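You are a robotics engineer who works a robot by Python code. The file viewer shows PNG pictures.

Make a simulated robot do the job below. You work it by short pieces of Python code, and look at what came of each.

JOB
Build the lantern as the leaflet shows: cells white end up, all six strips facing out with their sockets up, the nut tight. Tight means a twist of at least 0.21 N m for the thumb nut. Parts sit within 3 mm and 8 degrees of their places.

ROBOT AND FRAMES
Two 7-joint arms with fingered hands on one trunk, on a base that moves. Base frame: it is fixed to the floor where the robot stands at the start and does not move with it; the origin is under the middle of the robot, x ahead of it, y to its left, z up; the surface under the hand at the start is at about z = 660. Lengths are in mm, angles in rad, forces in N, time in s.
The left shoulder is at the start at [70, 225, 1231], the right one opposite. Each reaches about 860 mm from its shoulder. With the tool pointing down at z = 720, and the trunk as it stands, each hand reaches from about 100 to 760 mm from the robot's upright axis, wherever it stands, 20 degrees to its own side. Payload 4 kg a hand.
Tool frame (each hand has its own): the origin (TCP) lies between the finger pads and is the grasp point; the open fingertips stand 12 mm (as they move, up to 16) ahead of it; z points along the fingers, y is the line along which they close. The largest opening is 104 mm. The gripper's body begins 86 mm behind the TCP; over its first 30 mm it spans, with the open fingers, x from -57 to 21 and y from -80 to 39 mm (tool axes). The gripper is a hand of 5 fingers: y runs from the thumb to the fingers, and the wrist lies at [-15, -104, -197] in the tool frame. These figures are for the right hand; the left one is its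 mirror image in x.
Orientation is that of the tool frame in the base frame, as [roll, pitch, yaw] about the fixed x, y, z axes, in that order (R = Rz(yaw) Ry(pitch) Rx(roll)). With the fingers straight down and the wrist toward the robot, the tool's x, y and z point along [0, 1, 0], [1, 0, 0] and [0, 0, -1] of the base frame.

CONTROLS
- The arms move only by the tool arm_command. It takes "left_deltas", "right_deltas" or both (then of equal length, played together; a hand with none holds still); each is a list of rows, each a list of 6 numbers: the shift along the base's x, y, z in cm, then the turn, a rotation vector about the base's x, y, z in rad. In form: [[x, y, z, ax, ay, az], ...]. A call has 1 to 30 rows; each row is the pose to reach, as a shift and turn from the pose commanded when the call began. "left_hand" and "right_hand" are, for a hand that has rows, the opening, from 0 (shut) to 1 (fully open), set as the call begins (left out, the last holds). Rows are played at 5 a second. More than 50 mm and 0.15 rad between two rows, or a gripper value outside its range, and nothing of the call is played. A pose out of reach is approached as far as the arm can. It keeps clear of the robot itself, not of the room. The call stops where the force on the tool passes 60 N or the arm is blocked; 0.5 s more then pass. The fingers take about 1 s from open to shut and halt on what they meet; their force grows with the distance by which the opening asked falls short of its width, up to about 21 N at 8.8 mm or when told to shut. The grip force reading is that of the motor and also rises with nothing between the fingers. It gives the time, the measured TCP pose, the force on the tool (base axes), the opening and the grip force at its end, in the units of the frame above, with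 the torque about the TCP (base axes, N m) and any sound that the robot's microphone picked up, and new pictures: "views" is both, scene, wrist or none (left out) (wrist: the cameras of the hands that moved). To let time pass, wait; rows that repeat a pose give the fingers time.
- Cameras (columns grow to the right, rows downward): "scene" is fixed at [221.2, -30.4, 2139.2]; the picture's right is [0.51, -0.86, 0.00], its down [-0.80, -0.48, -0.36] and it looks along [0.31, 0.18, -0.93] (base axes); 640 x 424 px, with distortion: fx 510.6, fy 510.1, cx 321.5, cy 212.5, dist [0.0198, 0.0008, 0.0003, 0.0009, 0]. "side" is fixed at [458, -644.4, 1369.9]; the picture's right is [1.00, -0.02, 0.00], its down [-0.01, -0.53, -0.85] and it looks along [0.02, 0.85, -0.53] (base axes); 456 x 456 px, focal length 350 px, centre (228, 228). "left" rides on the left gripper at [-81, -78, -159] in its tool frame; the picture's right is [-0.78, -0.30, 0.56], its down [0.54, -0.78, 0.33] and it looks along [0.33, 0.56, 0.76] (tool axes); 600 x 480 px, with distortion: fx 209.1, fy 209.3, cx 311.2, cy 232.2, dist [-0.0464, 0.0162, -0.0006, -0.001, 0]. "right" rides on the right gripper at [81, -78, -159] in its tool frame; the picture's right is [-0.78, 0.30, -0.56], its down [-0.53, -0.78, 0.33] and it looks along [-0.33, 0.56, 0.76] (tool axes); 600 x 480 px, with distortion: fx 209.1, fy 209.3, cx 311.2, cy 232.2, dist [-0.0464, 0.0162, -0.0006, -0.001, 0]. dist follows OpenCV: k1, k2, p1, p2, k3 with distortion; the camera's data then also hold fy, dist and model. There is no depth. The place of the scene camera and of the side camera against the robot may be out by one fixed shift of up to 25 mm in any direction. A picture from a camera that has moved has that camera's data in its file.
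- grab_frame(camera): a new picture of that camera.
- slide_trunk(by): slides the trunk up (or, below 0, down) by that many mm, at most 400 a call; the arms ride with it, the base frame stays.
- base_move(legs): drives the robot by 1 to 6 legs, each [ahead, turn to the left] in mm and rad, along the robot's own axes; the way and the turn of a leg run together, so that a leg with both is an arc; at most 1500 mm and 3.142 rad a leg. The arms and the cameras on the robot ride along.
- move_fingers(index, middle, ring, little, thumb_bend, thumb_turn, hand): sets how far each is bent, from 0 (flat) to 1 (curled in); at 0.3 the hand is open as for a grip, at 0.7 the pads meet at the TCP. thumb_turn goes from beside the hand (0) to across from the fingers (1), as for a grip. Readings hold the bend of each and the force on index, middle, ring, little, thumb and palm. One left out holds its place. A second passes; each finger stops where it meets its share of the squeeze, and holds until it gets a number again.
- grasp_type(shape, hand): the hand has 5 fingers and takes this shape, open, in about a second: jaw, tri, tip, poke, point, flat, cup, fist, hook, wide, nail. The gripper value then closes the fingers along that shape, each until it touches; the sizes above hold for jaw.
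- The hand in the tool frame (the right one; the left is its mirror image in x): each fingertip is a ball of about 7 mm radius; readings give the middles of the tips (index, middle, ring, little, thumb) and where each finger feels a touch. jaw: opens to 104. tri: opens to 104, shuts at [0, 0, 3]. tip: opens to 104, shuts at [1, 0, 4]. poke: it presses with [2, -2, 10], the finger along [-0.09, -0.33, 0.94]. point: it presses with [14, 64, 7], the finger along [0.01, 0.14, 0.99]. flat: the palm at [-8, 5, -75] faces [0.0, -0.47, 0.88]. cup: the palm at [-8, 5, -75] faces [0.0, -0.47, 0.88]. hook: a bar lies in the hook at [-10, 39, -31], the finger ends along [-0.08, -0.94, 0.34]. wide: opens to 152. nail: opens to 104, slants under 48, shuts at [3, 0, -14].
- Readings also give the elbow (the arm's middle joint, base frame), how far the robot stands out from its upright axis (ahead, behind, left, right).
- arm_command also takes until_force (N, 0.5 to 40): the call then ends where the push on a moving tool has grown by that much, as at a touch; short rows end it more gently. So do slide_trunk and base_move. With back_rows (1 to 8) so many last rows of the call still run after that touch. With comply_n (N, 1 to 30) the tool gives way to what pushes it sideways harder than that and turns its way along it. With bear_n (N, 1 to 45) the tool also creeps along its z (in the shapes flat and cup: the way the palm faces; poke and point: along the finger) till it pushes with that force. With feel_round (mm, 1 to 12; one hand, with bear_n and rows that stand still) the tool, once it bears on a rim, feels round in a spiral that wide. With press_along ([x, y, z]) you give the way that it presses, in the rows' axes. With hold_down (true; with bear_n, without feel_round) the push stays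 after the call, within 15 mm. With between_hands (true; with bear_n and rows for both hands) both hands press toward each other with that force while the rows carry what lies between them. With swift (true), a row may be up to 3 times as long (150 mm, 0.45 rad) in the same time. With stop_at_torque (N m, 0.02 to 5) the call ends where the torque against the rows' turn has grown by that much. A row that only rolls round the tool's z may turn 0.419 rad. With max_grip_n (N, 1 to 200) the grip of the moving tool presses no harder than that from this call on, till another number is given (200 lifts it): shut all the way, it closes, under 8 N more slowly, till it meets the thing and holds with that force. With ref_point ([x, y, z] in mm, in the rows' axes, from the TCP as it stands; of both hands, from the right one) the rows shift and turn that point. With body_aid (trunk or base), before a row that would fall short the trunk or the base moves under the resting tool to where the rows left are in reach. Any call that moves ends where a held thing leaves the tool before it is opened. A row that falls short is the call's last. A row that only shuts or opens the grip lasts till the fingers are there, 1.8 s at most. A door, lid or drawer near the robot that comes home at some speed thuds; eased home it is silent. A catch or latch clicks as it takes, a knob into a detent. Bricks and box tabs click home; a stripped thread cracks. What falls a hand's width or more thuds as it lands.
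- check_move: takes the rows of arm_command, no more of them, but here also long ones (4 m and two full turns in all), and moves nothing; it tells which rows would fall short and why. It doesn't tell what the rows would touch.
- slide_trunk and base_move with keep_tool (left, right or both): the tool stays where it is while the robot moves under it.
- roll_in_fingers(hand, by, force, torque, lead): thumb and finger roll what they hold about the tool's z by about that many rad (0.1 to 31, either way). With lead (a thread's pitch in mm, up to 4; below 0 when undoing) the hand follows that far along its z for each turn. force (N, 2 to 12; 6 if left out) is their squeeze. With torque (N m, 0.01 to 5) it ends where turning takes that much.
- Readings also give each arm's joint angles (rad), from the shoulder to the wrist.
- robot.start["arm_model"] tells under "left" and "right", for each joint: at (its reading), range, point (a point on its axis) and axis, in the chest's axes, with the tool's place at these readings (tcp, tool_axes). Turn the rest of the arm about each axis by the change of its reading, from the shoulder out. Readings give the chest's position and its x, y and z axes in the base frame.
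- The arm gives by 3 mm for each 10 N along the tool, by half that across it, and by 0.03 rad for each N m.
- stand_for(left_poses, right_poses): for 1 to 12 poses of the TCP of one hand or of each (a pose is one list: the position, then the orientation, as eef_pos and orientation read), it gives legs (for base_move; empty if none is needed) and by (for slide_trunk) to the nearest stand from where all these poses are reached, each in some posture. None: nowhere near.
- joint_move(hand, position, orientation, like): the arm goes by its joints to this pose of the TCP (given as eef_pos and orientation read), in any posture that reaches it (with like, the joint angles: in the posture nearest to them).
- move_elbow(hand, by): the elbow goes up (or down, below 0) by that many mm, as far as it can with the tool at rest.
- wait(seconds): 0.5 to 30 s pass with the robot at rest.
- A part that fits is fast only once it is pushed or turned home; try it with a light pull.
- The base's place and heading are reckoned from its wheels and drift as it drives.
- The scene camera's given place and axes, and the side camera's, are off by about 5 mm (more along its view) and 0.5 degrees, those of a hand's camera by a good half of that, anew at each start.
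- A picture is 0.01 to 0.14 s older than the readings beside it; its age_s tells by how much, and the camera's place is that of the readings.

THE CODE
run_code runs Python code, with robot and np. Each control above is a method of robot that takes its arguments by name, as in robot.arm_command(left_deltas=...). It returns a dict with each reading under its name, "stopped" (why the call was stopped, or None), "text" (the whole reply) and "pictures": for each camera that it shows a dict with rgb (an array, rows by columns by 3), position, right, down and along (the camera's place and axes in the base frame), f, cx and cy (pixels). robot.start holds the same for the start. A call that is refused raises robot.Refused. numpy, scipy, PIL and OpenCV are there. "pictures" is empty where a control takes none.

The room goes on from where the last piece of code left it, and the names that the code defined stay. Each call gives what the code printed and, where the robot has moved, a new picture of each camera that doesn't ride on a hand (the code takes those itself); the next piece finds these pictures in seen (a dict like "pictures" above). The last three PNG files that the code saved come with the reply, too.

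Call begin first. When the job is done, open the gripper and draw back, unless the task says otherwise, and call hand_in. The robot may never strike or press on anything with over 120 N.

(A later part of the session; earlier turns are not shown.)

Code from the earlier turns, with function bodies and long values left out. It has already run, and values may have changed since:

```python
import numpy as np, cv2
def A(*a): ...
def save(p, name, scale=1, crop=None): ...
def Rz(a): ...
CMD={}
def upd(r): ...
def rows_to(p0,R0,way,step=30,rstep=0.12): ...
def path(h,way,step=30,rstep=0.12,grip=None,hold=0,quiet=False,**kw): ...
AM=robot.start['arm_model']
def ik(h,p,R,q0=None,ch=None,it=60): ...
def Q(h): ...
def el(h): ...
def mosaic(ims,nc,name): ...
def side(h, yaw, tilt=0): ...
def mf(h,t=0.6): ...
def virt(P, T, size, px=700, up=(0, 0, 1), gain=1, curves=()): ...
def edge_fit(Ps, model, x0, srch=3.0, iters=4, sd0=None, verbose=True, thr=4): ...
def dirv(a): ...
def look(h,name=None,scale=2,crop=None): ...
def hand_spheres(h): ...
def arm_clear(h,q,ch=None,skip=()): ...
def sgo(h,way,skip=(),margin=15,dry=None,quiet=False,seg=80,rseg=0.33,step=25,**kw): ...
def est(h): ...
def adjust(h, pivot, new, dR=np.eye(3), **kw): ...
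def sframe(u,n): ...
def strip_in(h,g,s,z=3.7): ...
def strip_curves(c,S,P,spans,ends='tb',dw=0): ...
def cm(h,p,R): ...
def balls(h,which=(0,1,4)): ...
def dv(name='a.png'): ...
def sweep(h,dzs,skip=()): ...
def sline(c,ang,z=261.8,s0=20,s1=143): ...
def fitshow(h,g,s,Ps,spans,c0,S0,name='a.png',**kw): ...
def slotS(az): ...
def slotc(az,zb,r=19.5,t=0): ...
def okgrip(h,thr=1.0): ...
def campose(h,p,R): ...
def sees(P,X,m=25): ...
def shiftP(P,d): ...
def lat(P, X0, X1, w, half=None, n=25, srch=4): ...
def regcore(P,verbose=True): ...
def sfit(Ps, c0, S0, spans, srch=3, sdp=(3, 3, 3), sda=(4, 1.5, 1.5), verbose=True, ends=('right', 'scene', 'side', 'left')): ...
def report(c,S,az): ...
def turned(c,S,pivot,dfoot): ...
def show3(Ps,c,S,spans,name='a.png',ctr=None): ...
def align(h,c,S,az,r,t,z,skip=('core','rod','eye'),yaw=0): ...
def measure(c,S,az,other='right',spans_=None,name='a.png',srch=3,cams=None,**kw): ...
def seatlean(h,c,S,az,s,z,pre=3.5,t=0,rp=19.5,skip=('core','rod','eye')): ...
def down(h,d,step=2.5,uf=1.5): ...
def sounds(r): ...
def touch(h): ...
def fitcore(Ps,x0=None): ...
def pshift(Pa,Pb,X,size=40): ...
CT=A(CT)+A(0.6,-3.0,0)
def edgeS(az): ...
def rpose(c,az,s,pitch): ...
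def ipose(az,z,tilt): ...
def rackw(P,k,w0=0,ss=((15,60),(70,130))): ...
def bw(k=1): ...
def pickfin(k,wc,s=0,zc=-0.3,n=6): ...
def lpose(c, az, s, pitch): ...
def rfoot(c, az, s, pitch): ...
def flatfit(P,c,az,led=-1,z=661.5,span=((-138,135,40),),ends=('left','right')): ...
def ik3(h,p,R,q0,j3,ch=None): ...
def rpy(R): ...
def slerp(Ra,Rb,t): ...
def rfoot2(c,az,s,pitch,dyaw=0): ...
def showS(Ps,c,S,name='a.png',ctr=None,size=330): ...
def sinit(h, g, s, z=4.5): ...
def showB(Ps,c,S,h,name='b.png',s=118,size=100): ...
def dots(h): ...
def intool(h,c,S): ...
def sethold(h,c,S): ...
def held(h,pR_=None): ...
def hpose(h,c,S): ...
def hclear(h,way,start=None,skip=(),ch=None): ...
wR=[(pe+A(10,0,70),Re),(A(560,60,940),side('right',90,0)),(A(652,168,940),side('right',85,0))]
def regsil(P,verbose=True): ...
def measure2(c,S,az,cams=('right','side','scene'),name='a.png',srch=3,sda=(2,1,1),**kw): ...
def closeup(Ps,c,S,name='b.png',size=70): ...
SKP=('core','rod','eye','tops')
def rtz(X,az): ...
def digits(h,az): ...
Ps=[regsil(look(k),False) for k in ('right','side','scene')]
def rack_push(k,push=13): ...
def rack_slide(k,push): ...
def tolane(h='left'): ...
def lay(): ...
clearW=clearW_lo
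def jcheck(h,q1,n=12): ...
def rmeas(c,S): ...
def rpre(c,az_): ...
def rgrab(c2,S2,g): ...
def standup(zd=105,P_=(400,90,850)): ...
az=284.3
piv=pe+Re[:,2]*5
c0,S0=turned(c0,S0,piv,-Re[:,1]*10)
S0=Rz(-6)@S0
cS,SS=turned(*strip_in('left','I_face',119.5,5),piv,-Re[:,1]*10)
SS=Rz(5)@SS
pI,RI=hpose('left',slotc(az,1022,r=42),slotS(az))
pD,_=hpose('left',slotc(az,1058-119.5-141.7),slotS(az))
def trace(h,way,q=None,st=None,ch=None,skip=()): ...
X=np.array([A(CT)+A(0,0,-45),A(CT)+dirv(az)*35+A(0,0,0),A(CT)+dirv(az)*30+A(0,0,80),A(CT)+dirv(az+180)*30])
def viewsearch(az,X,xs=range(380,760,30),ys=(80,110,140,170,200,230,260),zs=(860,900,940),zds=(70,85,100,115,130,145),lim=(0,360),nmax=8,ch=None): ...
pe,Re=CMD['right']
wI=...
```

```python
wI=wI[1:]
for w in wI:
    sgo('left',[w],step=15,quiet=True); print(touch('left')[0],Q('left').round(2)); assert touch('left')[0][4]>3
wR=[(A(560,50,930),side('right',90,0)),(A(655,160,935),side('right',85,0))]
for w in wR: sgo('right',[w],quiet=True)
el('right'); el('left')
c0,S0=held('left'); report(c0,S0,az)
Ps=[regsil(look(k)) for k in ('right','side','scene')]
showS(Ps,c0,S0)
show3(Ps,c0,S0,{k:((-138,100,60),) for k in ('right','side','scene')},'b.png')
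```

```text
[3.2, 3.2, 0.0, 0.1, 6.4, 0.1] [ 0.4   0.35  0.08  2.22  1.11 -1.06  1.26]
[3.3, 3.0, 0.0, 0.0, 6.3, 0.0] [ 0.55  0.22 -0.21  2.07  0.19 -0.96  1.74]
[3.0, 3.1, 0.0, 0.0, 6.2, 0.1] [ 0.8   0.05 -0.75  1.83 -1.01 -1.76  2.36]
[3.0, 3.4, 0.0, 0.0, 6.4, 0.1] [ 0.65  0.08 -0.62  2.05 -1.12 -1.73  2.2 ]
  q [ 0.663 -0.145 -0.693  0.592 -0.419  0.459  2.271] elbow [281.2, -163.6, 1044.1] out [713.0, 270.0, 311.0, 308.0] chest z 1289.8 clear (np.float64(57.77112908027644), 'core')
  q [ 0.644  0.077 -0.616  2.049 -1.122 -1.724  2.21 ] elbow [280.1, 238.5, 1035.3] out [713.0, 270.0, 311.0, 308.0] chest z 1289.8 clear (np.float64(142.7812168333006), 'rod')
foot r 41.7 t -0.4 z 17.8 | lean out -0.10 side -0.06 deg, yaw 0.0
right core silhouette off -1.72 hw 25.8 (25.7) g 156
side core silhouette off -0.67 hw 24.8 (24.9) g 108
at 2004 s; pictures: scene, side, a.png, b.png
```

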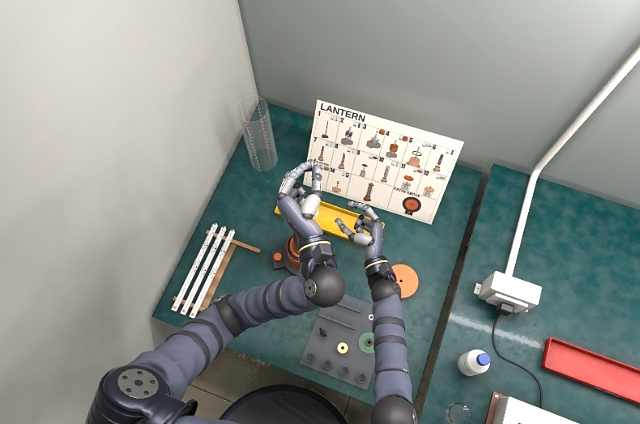

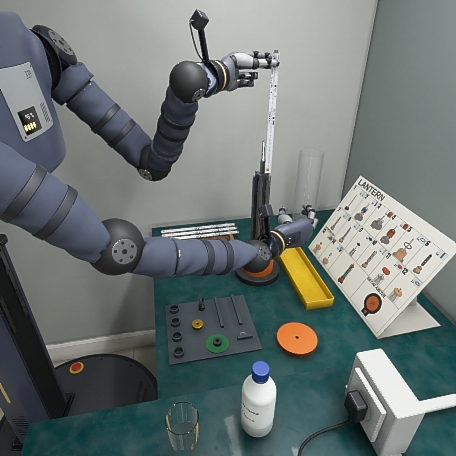

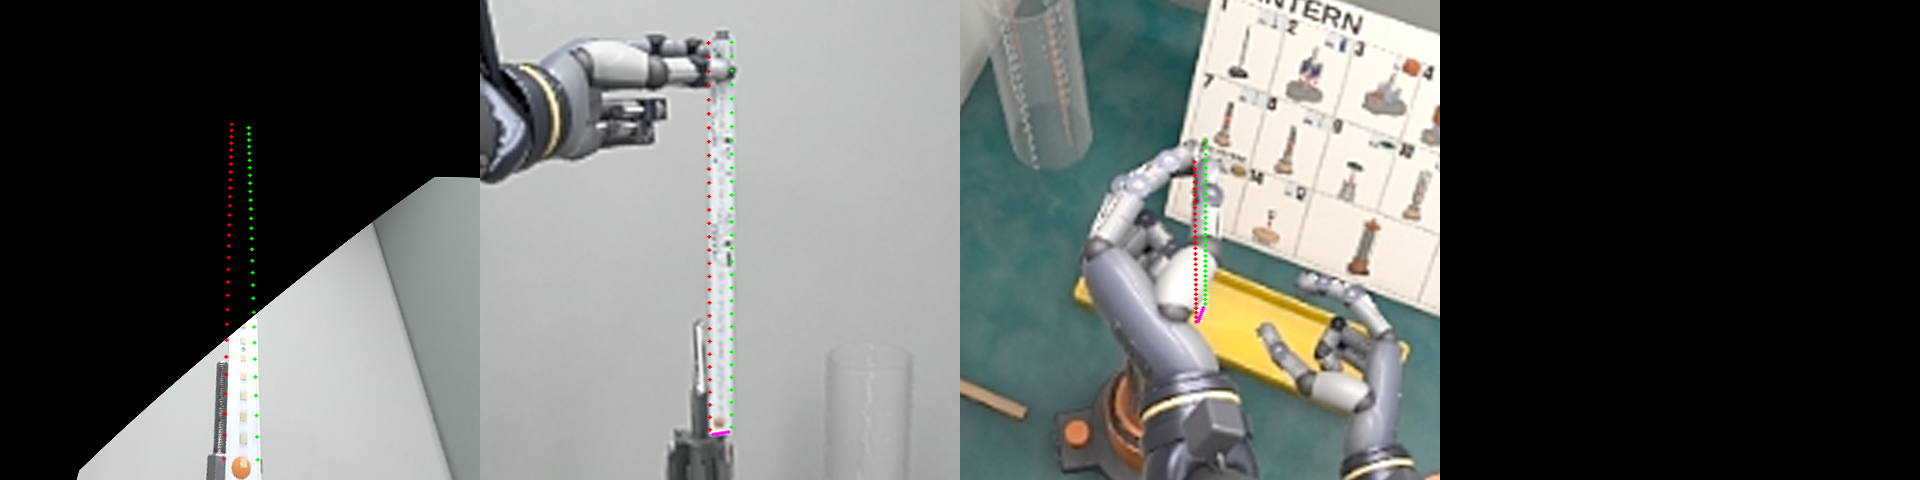

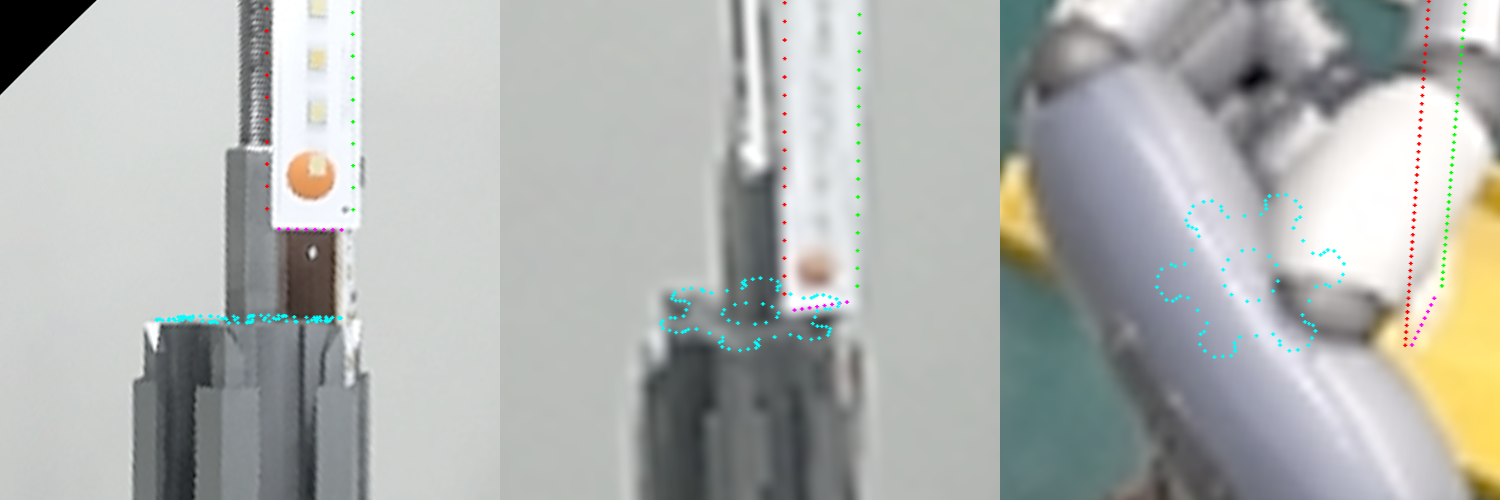

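```python
spans={'right':((-138,-60,30),),'side':((-135,95,40),)}
def measure3(c,S,az,cams=('right','side'),srch=3,sdp=(1,2.5,2.5),sda=(0.5,0.5,1),ends=('right','side'),name='a.png'):
    Ps=[regsil(look(k),False) for k in cams]
    c,S=sfit(Ps,c,S,spans,srch=srch,sdp=sdp,sda=sda,ends=ends); report(c,S,az); show3(Ps,c,S,spans,name); return c,S,Ps
cS,SS,Ps=measure3(c0,S0,az); intool('left',cS,SS)
```

```text
fit [ 0.14 -0.44  1.98 -0.12  4.58 -1.98  0.3   0.23] n 150 med px 0.22
foot r 43.7 t 0.0 z 18.0 | lean out -4.67 side 1.93 deg, yaw -0.0
left s 118.4 strip in tool [ 2.7 19.5 12.4] u [-0.992  0.121  0.024] n [-0.119 -0.989  0.086]
at 2004 s; pictures: a.png
```

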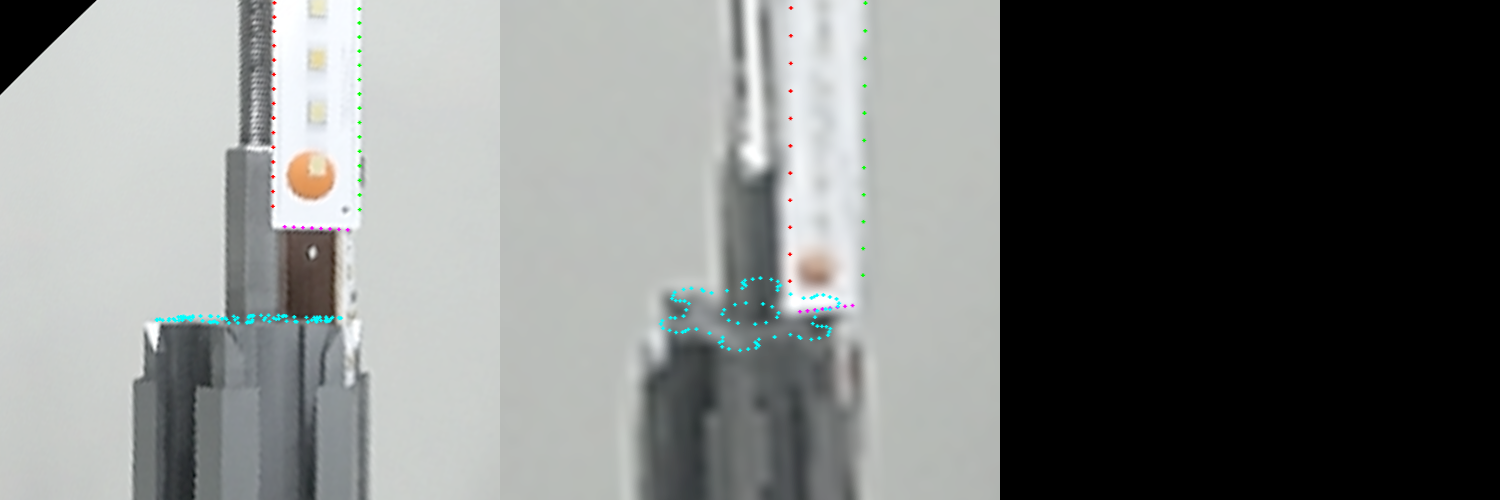

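```python
def pinned(h,f,nrm):
    pe,Re=est(h); piv=pe+Re[:,2]*4.5; S=sframe(piv-f,nrm); return f+S[:,0]*141.7,S
def footfit(h,c,S,az,cams=('right','side'),srch=3,sd=(2,2,1),ends=('right','side'),name='a.png',fixr=None):
    Ps=[dict(regsil(look(k),False),nomask=1,k=i) for i,k in enumerate(cams)]
    pe,Re=est(h); piv=pe+Re[:,2]*4.5; f0=c-S[:,0]*141.7; B=np.c_[dirv(az),dirv(az+90),A(0,0,1)]
    def unpack(x):
        f=f0+B@(x[:3]*(A(0,1,1) if fixr else 1)); S_=sframe(piv-f,S[:,2]); return f+S_[:,0]*141.7,S_
    def mod(x,P,ref=None):
        c_,S_=unpack(x); return strip_curves(c_,S_,P,spans[P['h']],'b' if P['h'] in ends else '',x[3+P['k']])
    x=edge_fit(Ps,mod,np.zeros(3+len(Ps)),sd0=tuple(sd)+tuple(0.3 if p['h'] in('left','right') else 1.0 for p in Ps),srch=srch,verbose=True,iters=5)
    c,S=unpack(x); report(c,S,az); show3(Ps,c,S,spans,name); return c,S,Ps
spans={'right':((-138,-70,30),),'side':((-135,-40,30),)}
cS,SS,Ps=footfit('left',c0,S0,az)
c0,S0=align('left',cS,SS,az,32,0,-4,skip=SKP)
cS,SS,Ps=footfit('left',c0,S0,az,name='b.png'); intool('left',cS,SS)
```

```text
fit [1.67 0.9  0.16 0.23 0.25] n 133 med px 0.25
foot r 43.4 t 0.5 z 18.0 | lean out -0.45 side -0.28 deg, yaw 0.0
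fit [-0.46 -0.29  0.    0.16  0.14] n 128 med px 0.25
foot r 31.5 t -0.3 z -4.0 | lean out 0.22 side 0.11 deg, yaw -0.0
left s 119.2 strip in tool [-0.   0.   4.5] u [-0.999  0.044 -0.003] n [-0.044 -0.995  0.089]
at 2006 s; pictures: scene, side, a.png, b.png
```

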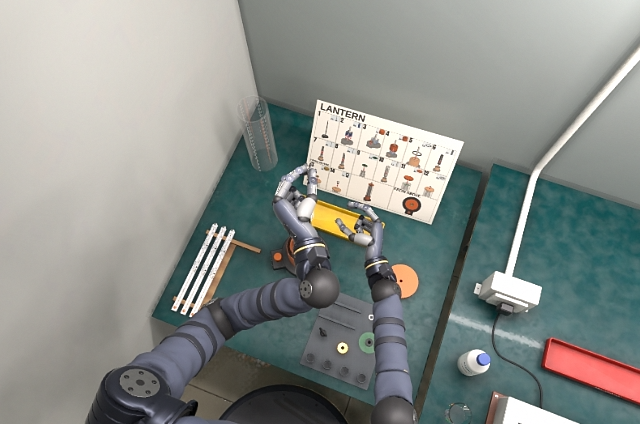

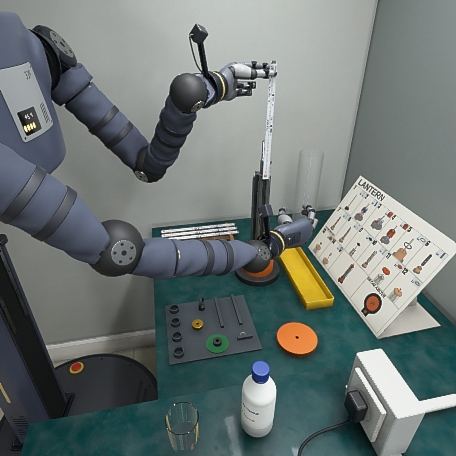

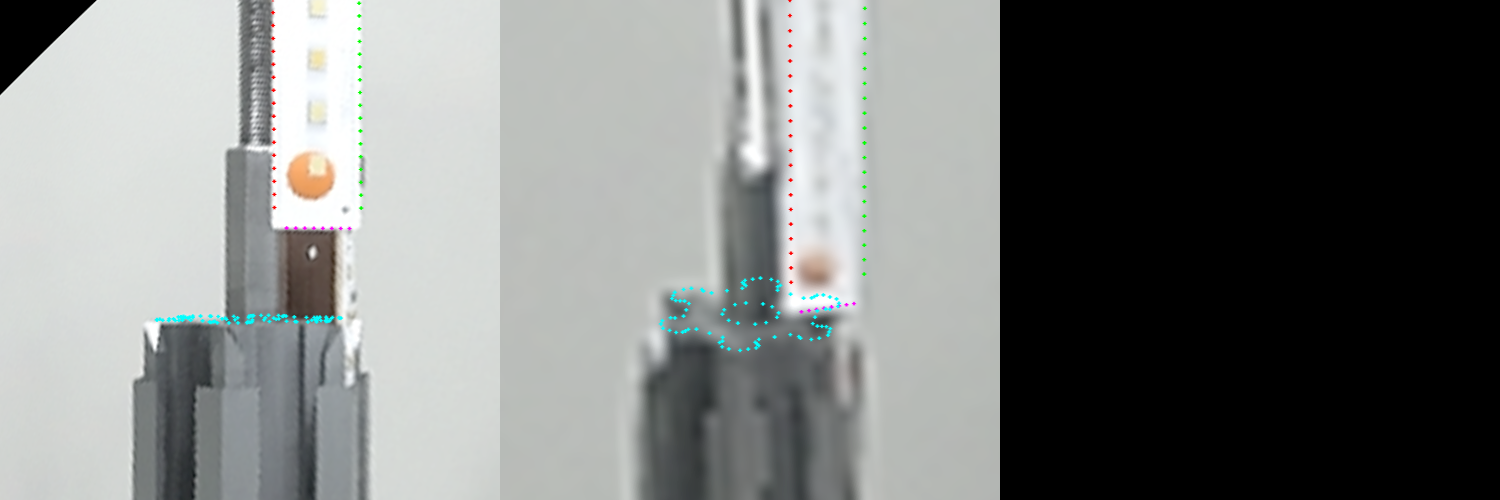

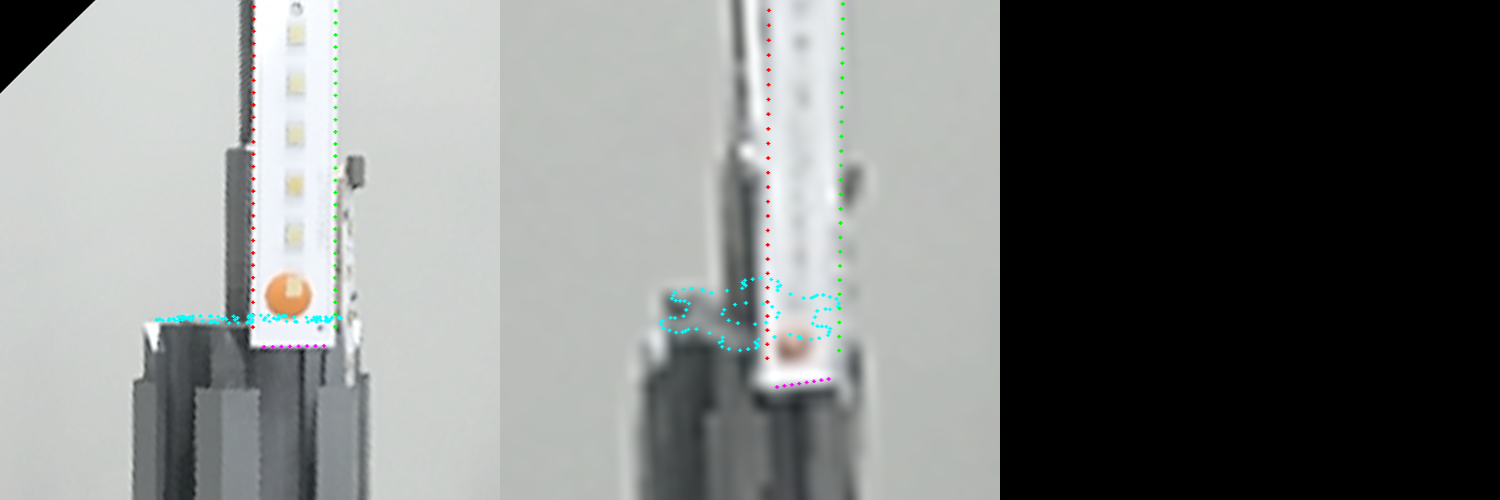

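```python
c1,S1=seatlean('left',cS,SS,az,119,-4,pre=4.5,skip=SKP)
print(mf('left'),touch('left')[0])
cS,SS,Ps=footfit('left',c1,S1,az,fixr=True)
save(virt(Ps[0],A(CT)+dirv(az)*19.5+A(0,0,-3),50,px=800,gain=1.0,curves=strip_curves(c1,S1,Ps[0],((-141,-90,12),),'b'))['rgb'],'b.png')
```

```text
[ 0.03  0.14 -0.2 ] [3.0, 3.4, 0.0, 0.1, 6.5, 0.0]
fit [ 0.    0.57 -0.33  0.2   0.23] n 136 med px 0.25
foot r 19.5 t 0.6 z -4.3 | lean out -0.12 side -0.01 deg, yaw -0.0
at 2008 s; pictures: scene, side, a.png, b.png
```

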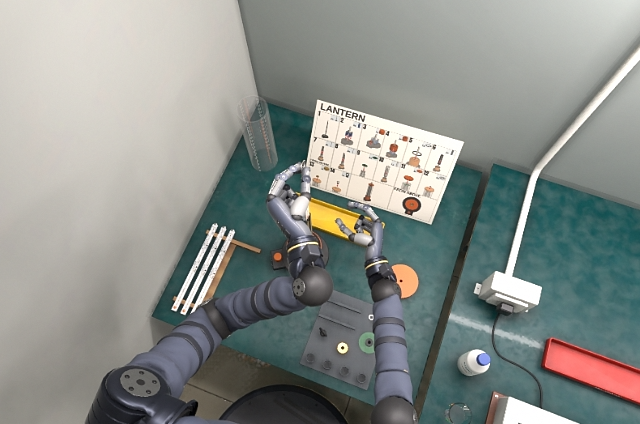

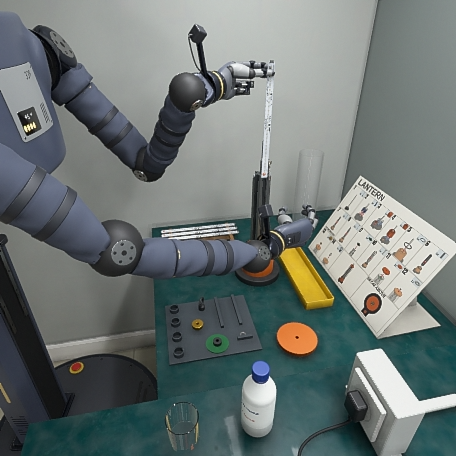

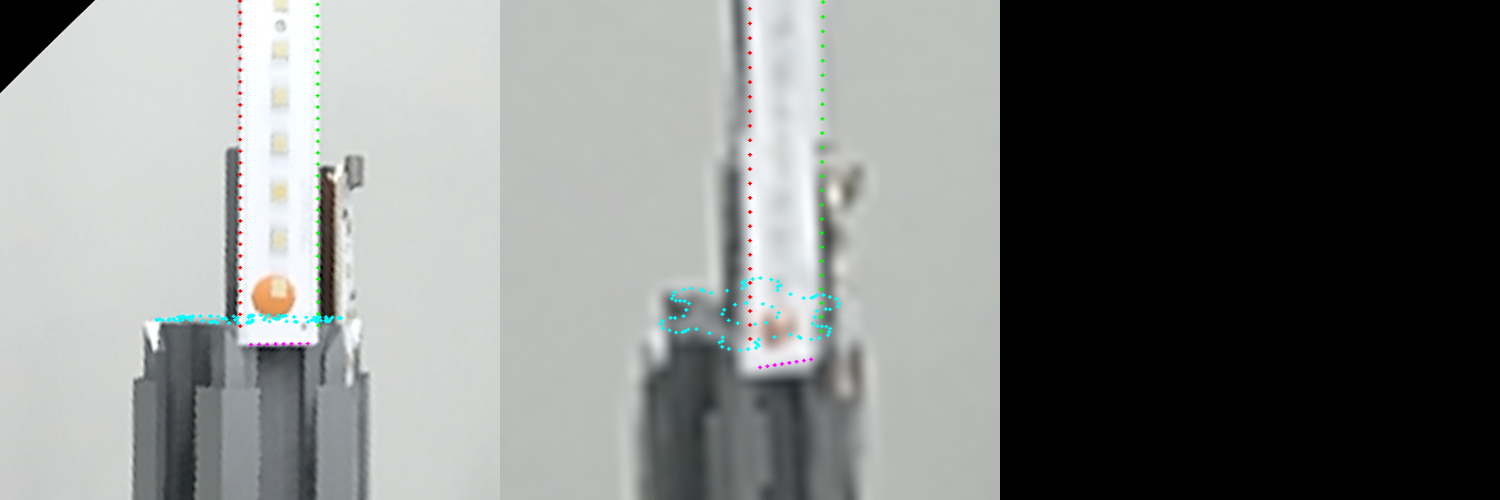

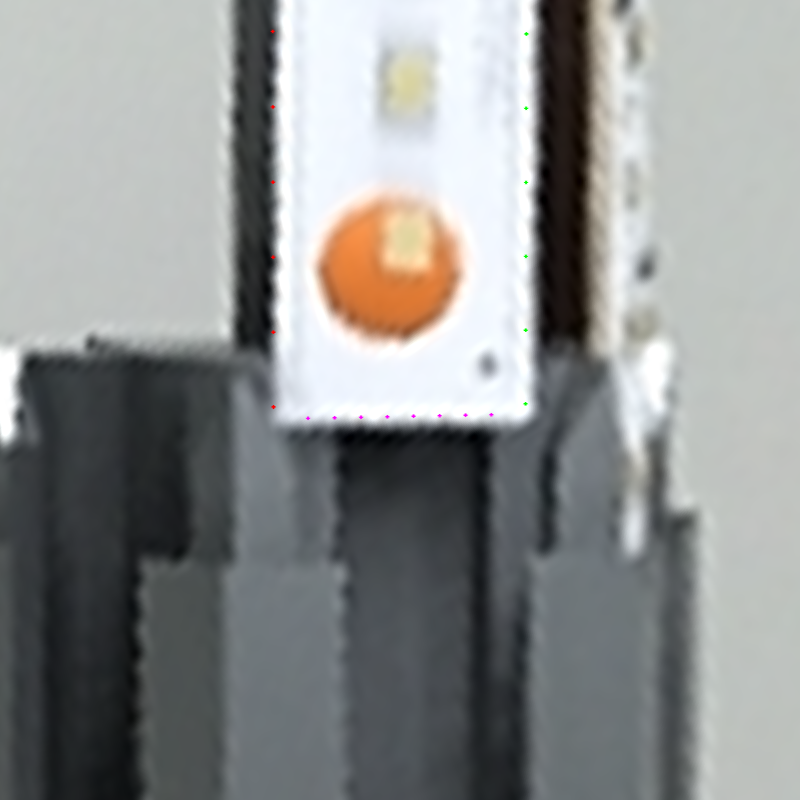

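```python
dz,r=down('left',24,step=1.5)
Pr=regsil(look('right'),False)
save(virt(Pr,A(CT)+dirv(az)*19.5+A(0,0,-12),60,px=800,gain=1.0)['rgb'],'b.png')
```

```text
down -23.3 F [0.05 0.07 0.21] [2.5, 3.7, 0.0, 0.0, 6.2, 0.0] None
at 2012 s; pictures: scene, side, b.png
```

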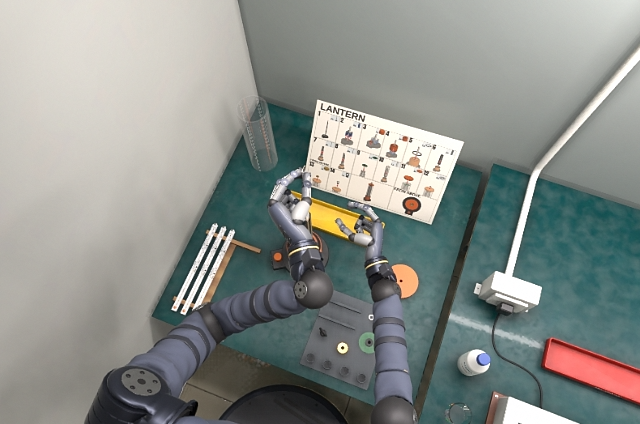

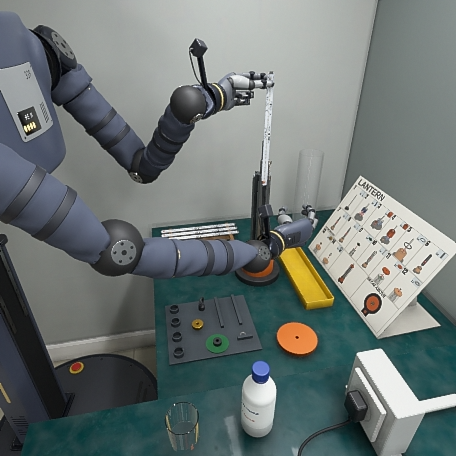

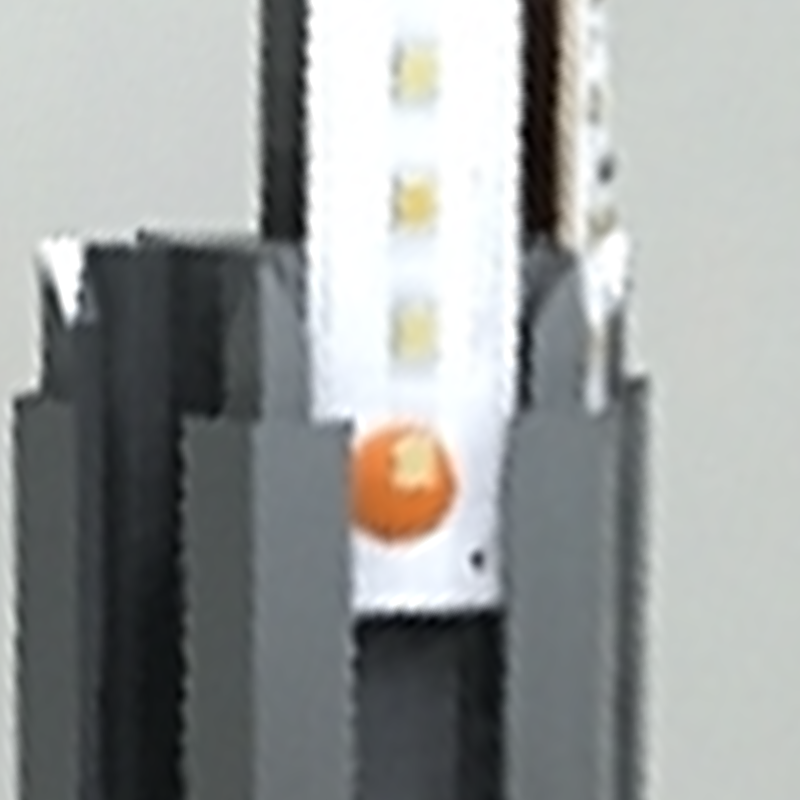

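```python
def downto(h,i,z,step=2.5,uf=1.5):
    while balls(h)[i][2]>z+2:
        d=min(60,balls(h)[i][2]-z)
        dz,r=down(h,d,step=step,uf=uf); digits(h,az); print(Q(h).round(2))
        if r['stopped']: break
digits('left',az)
downto('left',1,1105)
Pr=regsil(look('right'),False); Pl=look('left'); Psc=look('scene')
mosaic([virt(p_,A(CT)+dirv(az)*15+A(0,0,90),110,px=600,gain=1.2,curves=dots('left'))['rgb'] for p_ in (Pr,Pl,Psc)],3,'a.png')
```

```text
digits r,t,z [(13.0, -0.6, 1247.3), (13.0, 0.1, 1229.3), (26.5, -1.1, 1238.1)] tool z az rel 84.9 x [-0.016  0.053 -0.998]
down -60.4 F [-0.3  -0.15 -0.21] [2.4, 3.5, 0.1, 0.0, 5.9, 0.0] None
digits r,t,z [(13.0, -1.2, 1186.9), (14.3, -0.1, 1169.5), (26.5, -1.7, 1177.6)] tool z az rel 85.0 x [-0.017  0.053 -0.998]
[ 0.41  0.21 -0.65  2.02 -1.15 -1.63  2.48]
down -60.1 F [-0.16 -0.27 -0.07] [2.4, 3.5, 0.0, 0.1, 5.9, 0.0] None
digits r,t,z [(12.8, -0.0, 1126.8), (14.1, 1.0, 1109.4), (26.3, -0.6, 1117.5)] tool z az rel 85.0 x [-0.016  0.052 -0.999]
[ 0.32  0.24 -0.68  1.92 -1.19 -1.59  2.67]
down -5.0 F [0.22 0.23 0.01] [2.3, 3.5, 0.0, 0.0, 5.7, 0.0] None
digits r,t,z [(12.4, -0.7, 1121.8), (13.7, 0.4, 1104.4), (25.9, -1.3, 1112.6)] tool z az rel 85.0 x [-0.016  0.053 -0.998]
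[ 0.31  0.24 -0.68  1.91 -1.2  -1.59  2.68]
at 2026 s; pictures: scene, side, a.png
```

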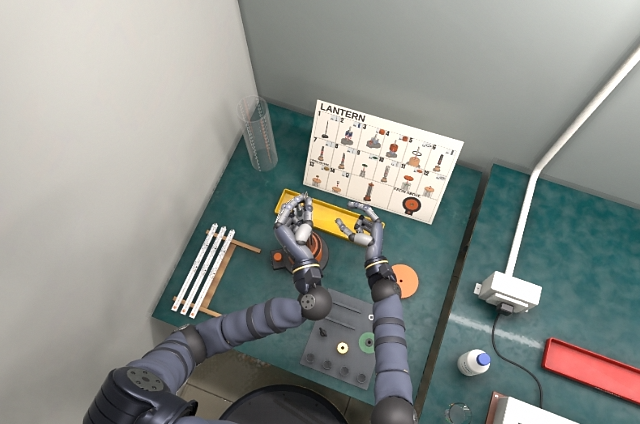

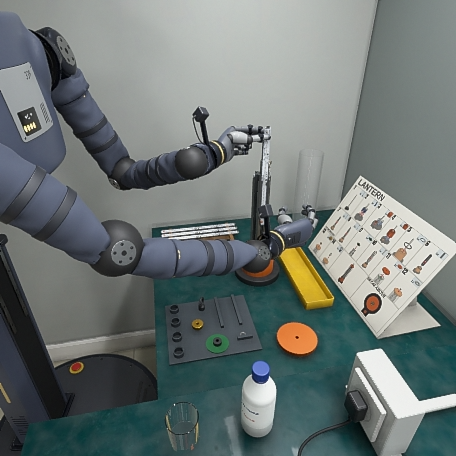

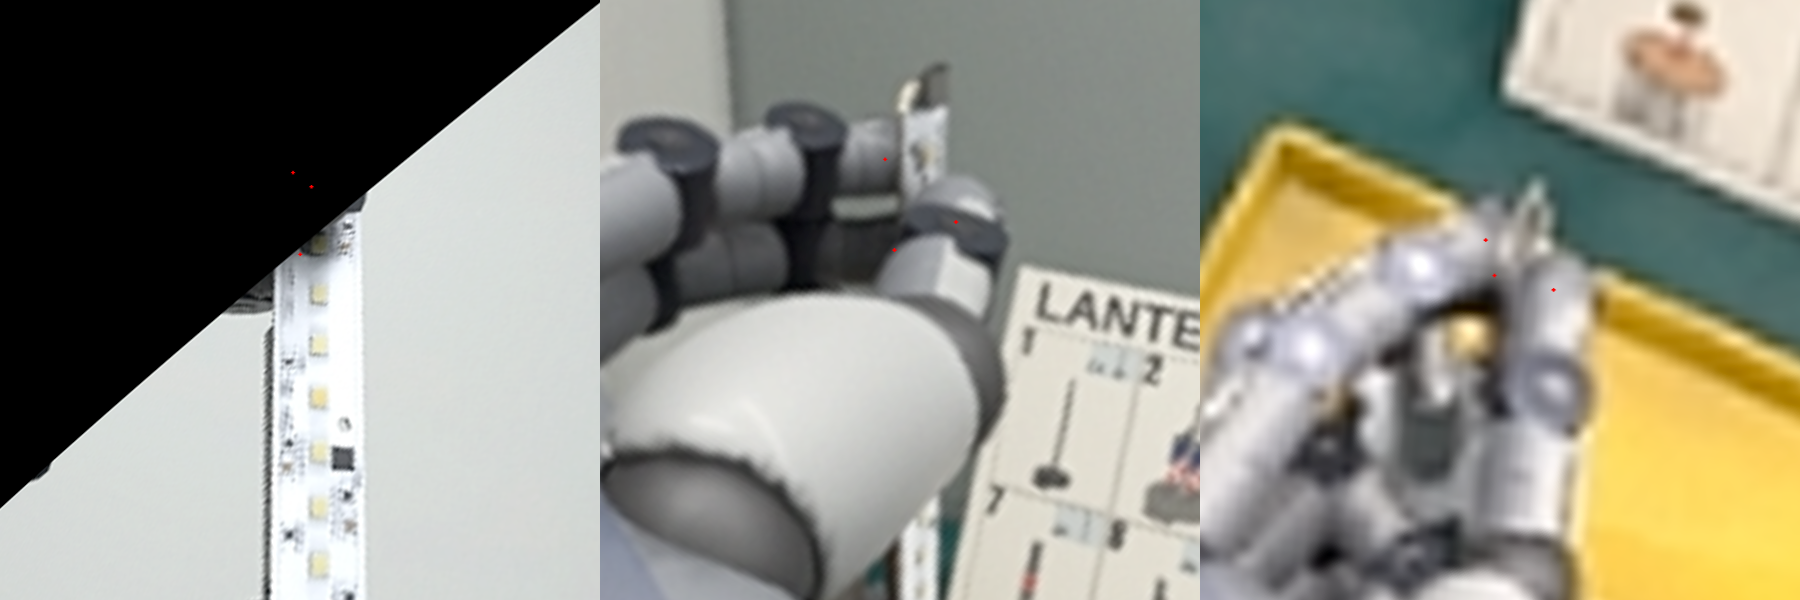

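```python
pe,Re=est('left'); piv=pe+Re[:,2]*4
adjust('left',piv,piv,Rz(5),skip=SKP); digits('left',az); print(touch('left'),mf('left'))
for i in range(2):
    dz,r=down('left',12,step=2,uf=1.5); digits('left',az); print(touch('left')[2],Q('left').round(2))
    if r['stopped']: break
Pr=regsil(look('right'),False); Pl=look('left'); Psc=look('scene')
mosaic([virt(p_,A(CT)+dirv(az)*15+A(0,0,75),110,px=600,gain=1.2,curves=dots('left'))['rgb'] for p_ in (Pr,Pl,Psc)],3,'a.png')
```

```text
digits r,t,z [(14.7, -0.3, 1122.5), (13.9, -0.3, 1105.2), (27.8, -0.8, 1113.5)] tool z az rel 89.8 x [-0.021  0.051 -0.998]
[[3.0, 3.0, 0.0, 0.0, 6.2, 0.0], [[-8.7, 6.5, 4.0], [8.6, 6.4, 4.2], [25.2, -5.5, -65.1], [36.8, -6.1, -70.6], [-0.5, -7.0, 3.6]], [[-8.7, 2.4, 3.9], [9.5, 1.4, 3.2], None, None, [0.1, -1.7, 3.0]]] [0.   0.26 0.1 ]
down -7.3 F [-0.23 -0.06  0.04] [3.9, 3.4, 0.0, 0.1, 6.7, 0.0] stopped in row 5 (left hand): the force on the tool changed by as much as was asked; the commanded pose now lies on the row's line, as far along as the tool got
digits r,t,z [(13.9, -0.7, 1114.9), (12.6, -0.9, 1097.8), (26.5, -1.5, 1106.1)] tool z az rel 89.8 x [-0.022  0.051 -0.998]
[[-9.2, 1.2, 4.2], [9.0, 1.9, 3.5], None, None, [-0.2, -1.2, 2.9]] [ 0.33  0.18 -0.68  1.84 -1.26 -1.64  2.7 ]
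at 2030 s; pictures: scene, side, a.png
```

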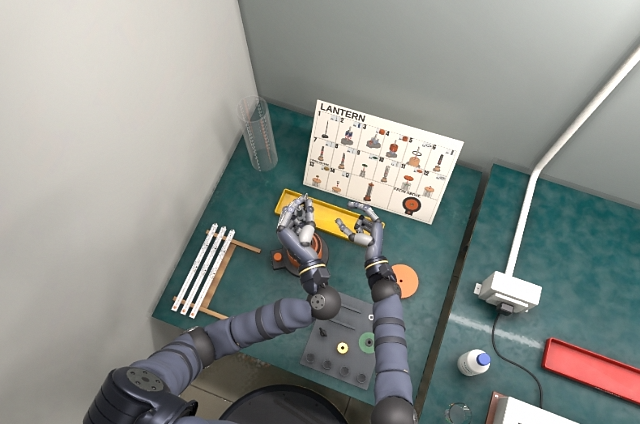

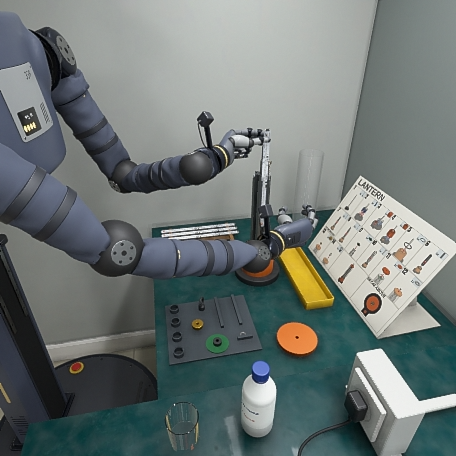

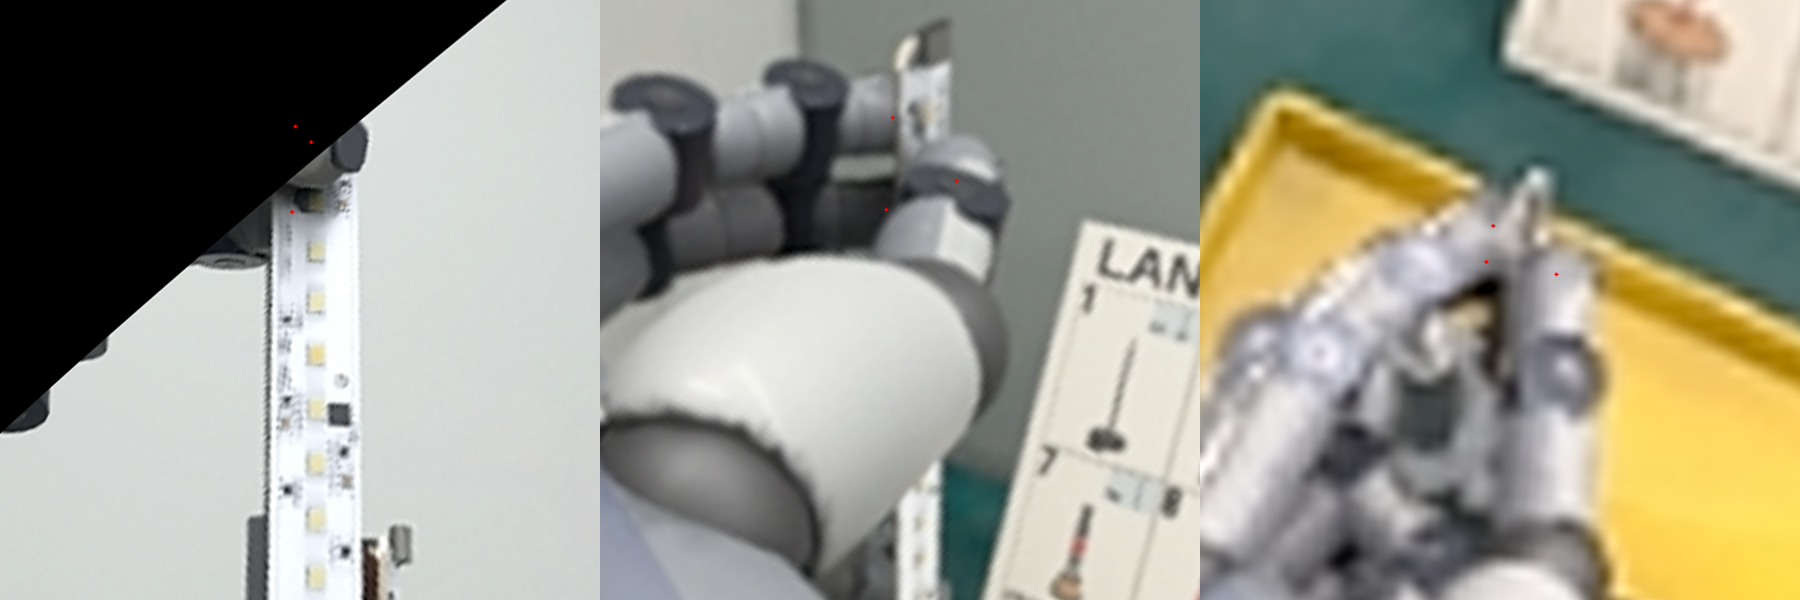

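```python
for d_ in (5,8,15):
    dz,r=down('left',d_,step=1.5,uf=2); digits('left',az); print(touch('left')[2],Q('left').round(2))
    if r['stopped'] or np.abs(mf('left')).max()>1.2: break
Pr=regsil(look('right'),False); Pl=look('left'); Psc=look('scene')
mosaic([virt(p_,A(CT)+dirv(az)*15+A(0,0,65),110,px=600,gain=1.2,curves=dots('left'))['rgb'] for p_ in (Pr,Pl,Psc)],3,'a.png')
```

```text
down -0.8 F [-0.79 -1.01  0.37] [3.8, 3.9, 0.0, 0.0, 6.9, 0.0] stopped in row 3 (left hand): the force on the tool changed by as much as was asked; the commanded pose now lies on the row's line, as far along as the tool got
digits r,t,z [(13.6, -0.7, 1114.2), (12.4, -1.0, 1097.0), (26.2, -1.5, 1105.4)] tool z az rel 89.8 x [-0.022  0.051 -0.998]
[[-8.9, 0.4, 3.7], [9.4, 3.7, 3.2], None, None, [0.4, -1.0, 2.8]] [ 0.33  0.18 -0.68  1.84 -1.26 -1.64  2.7 ]
at 2032 s; pictures: scene, side, a.png
```

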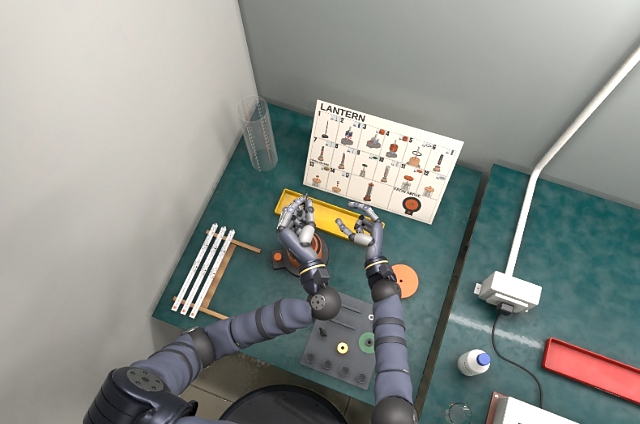

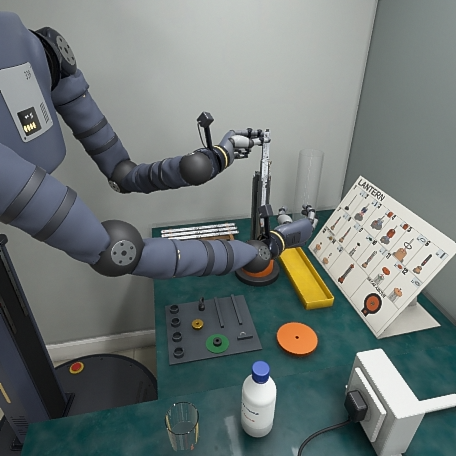

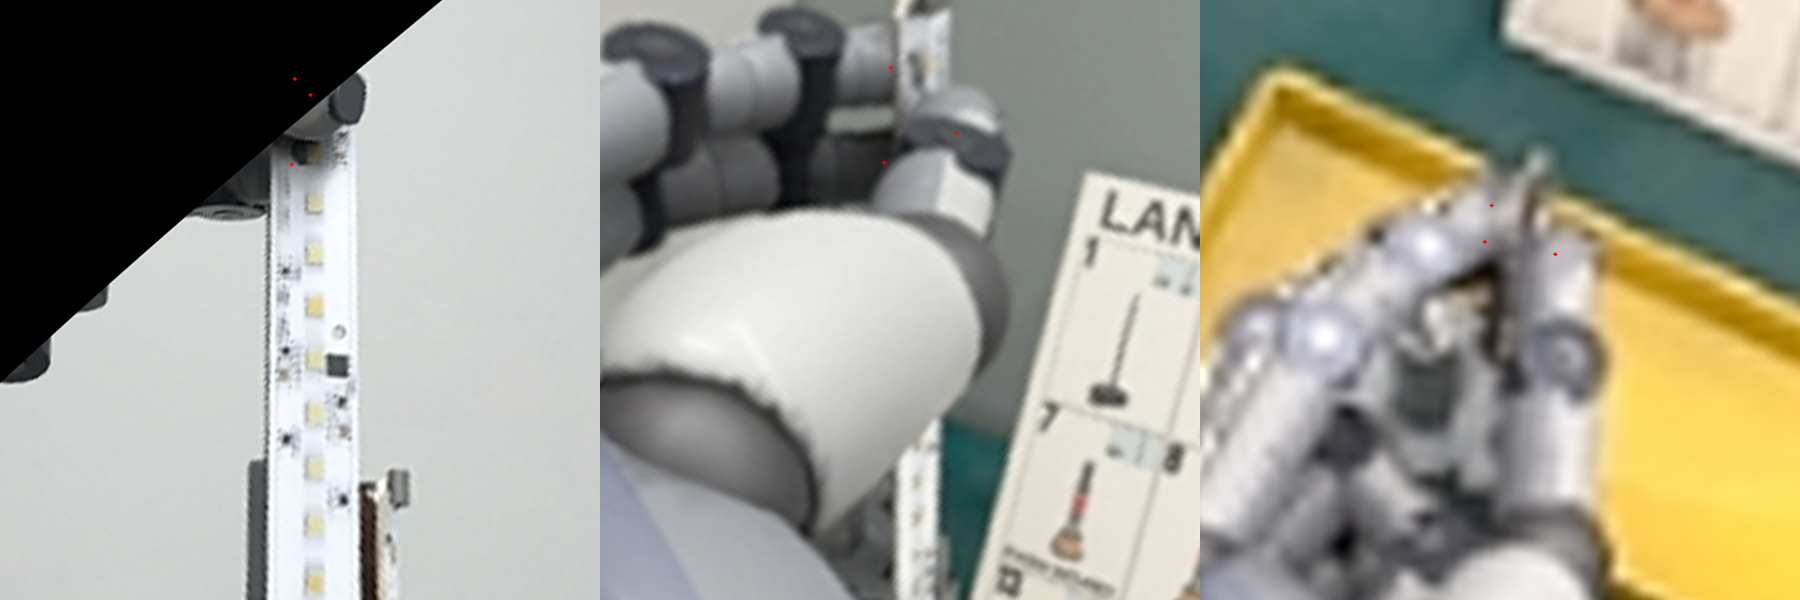

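```python
pe,Re=CMD['left']; path('left',[(pe+A(0,0,5)-dirv(az)*0.3,Re)],step=1.5,hold=2,quiet=True); digits('left',az); print(mf('left'),touch('left')[0])
r=upd(robot.move_fingers(index=0.62,middle=0.62,hand='left')); print(sounds(r),touch('left'),mf('left'))
Pr=regsil(look('right'),False); Pl=look('left'); Psc=look('scene')
mosaic([virt(p_,A(CT)+dirv(az)*15+A(0,0,85),110,px=600,gain=1.2,curves=dots('left'))['rgb'] for p_ in (Pr,Pl,Psc)],3,'a.png')
```

```text
digits r,t,z [(12.9, -0.1, 1119.3), (11.6, -0.4, 1102.1), (25.5, -1.0, 1110.5)] tool z az rel 89.7 x [-0.022  0.051 -0.998]
[-0.06 -0.59 -0.12] [3.8, 2.8, 0.0, 0.2, 6.9, 0.0]
[] [[0.0, 0.0, 0.0, 0.1, 0.6, 0.0], [[-9.5, 13.0, 4.4], [7.5, 12.8, 4.3], [25.2, -5.5, -65.1], [36.2, -5.4, -70.3], [0.7, -7.7, 2.8]], [None, None, None, None, [0.5, -0.7, 3.2]]] [ 0.07 -0.62  0.23]
at 2036 s; pictures: scene, side, a.png
```

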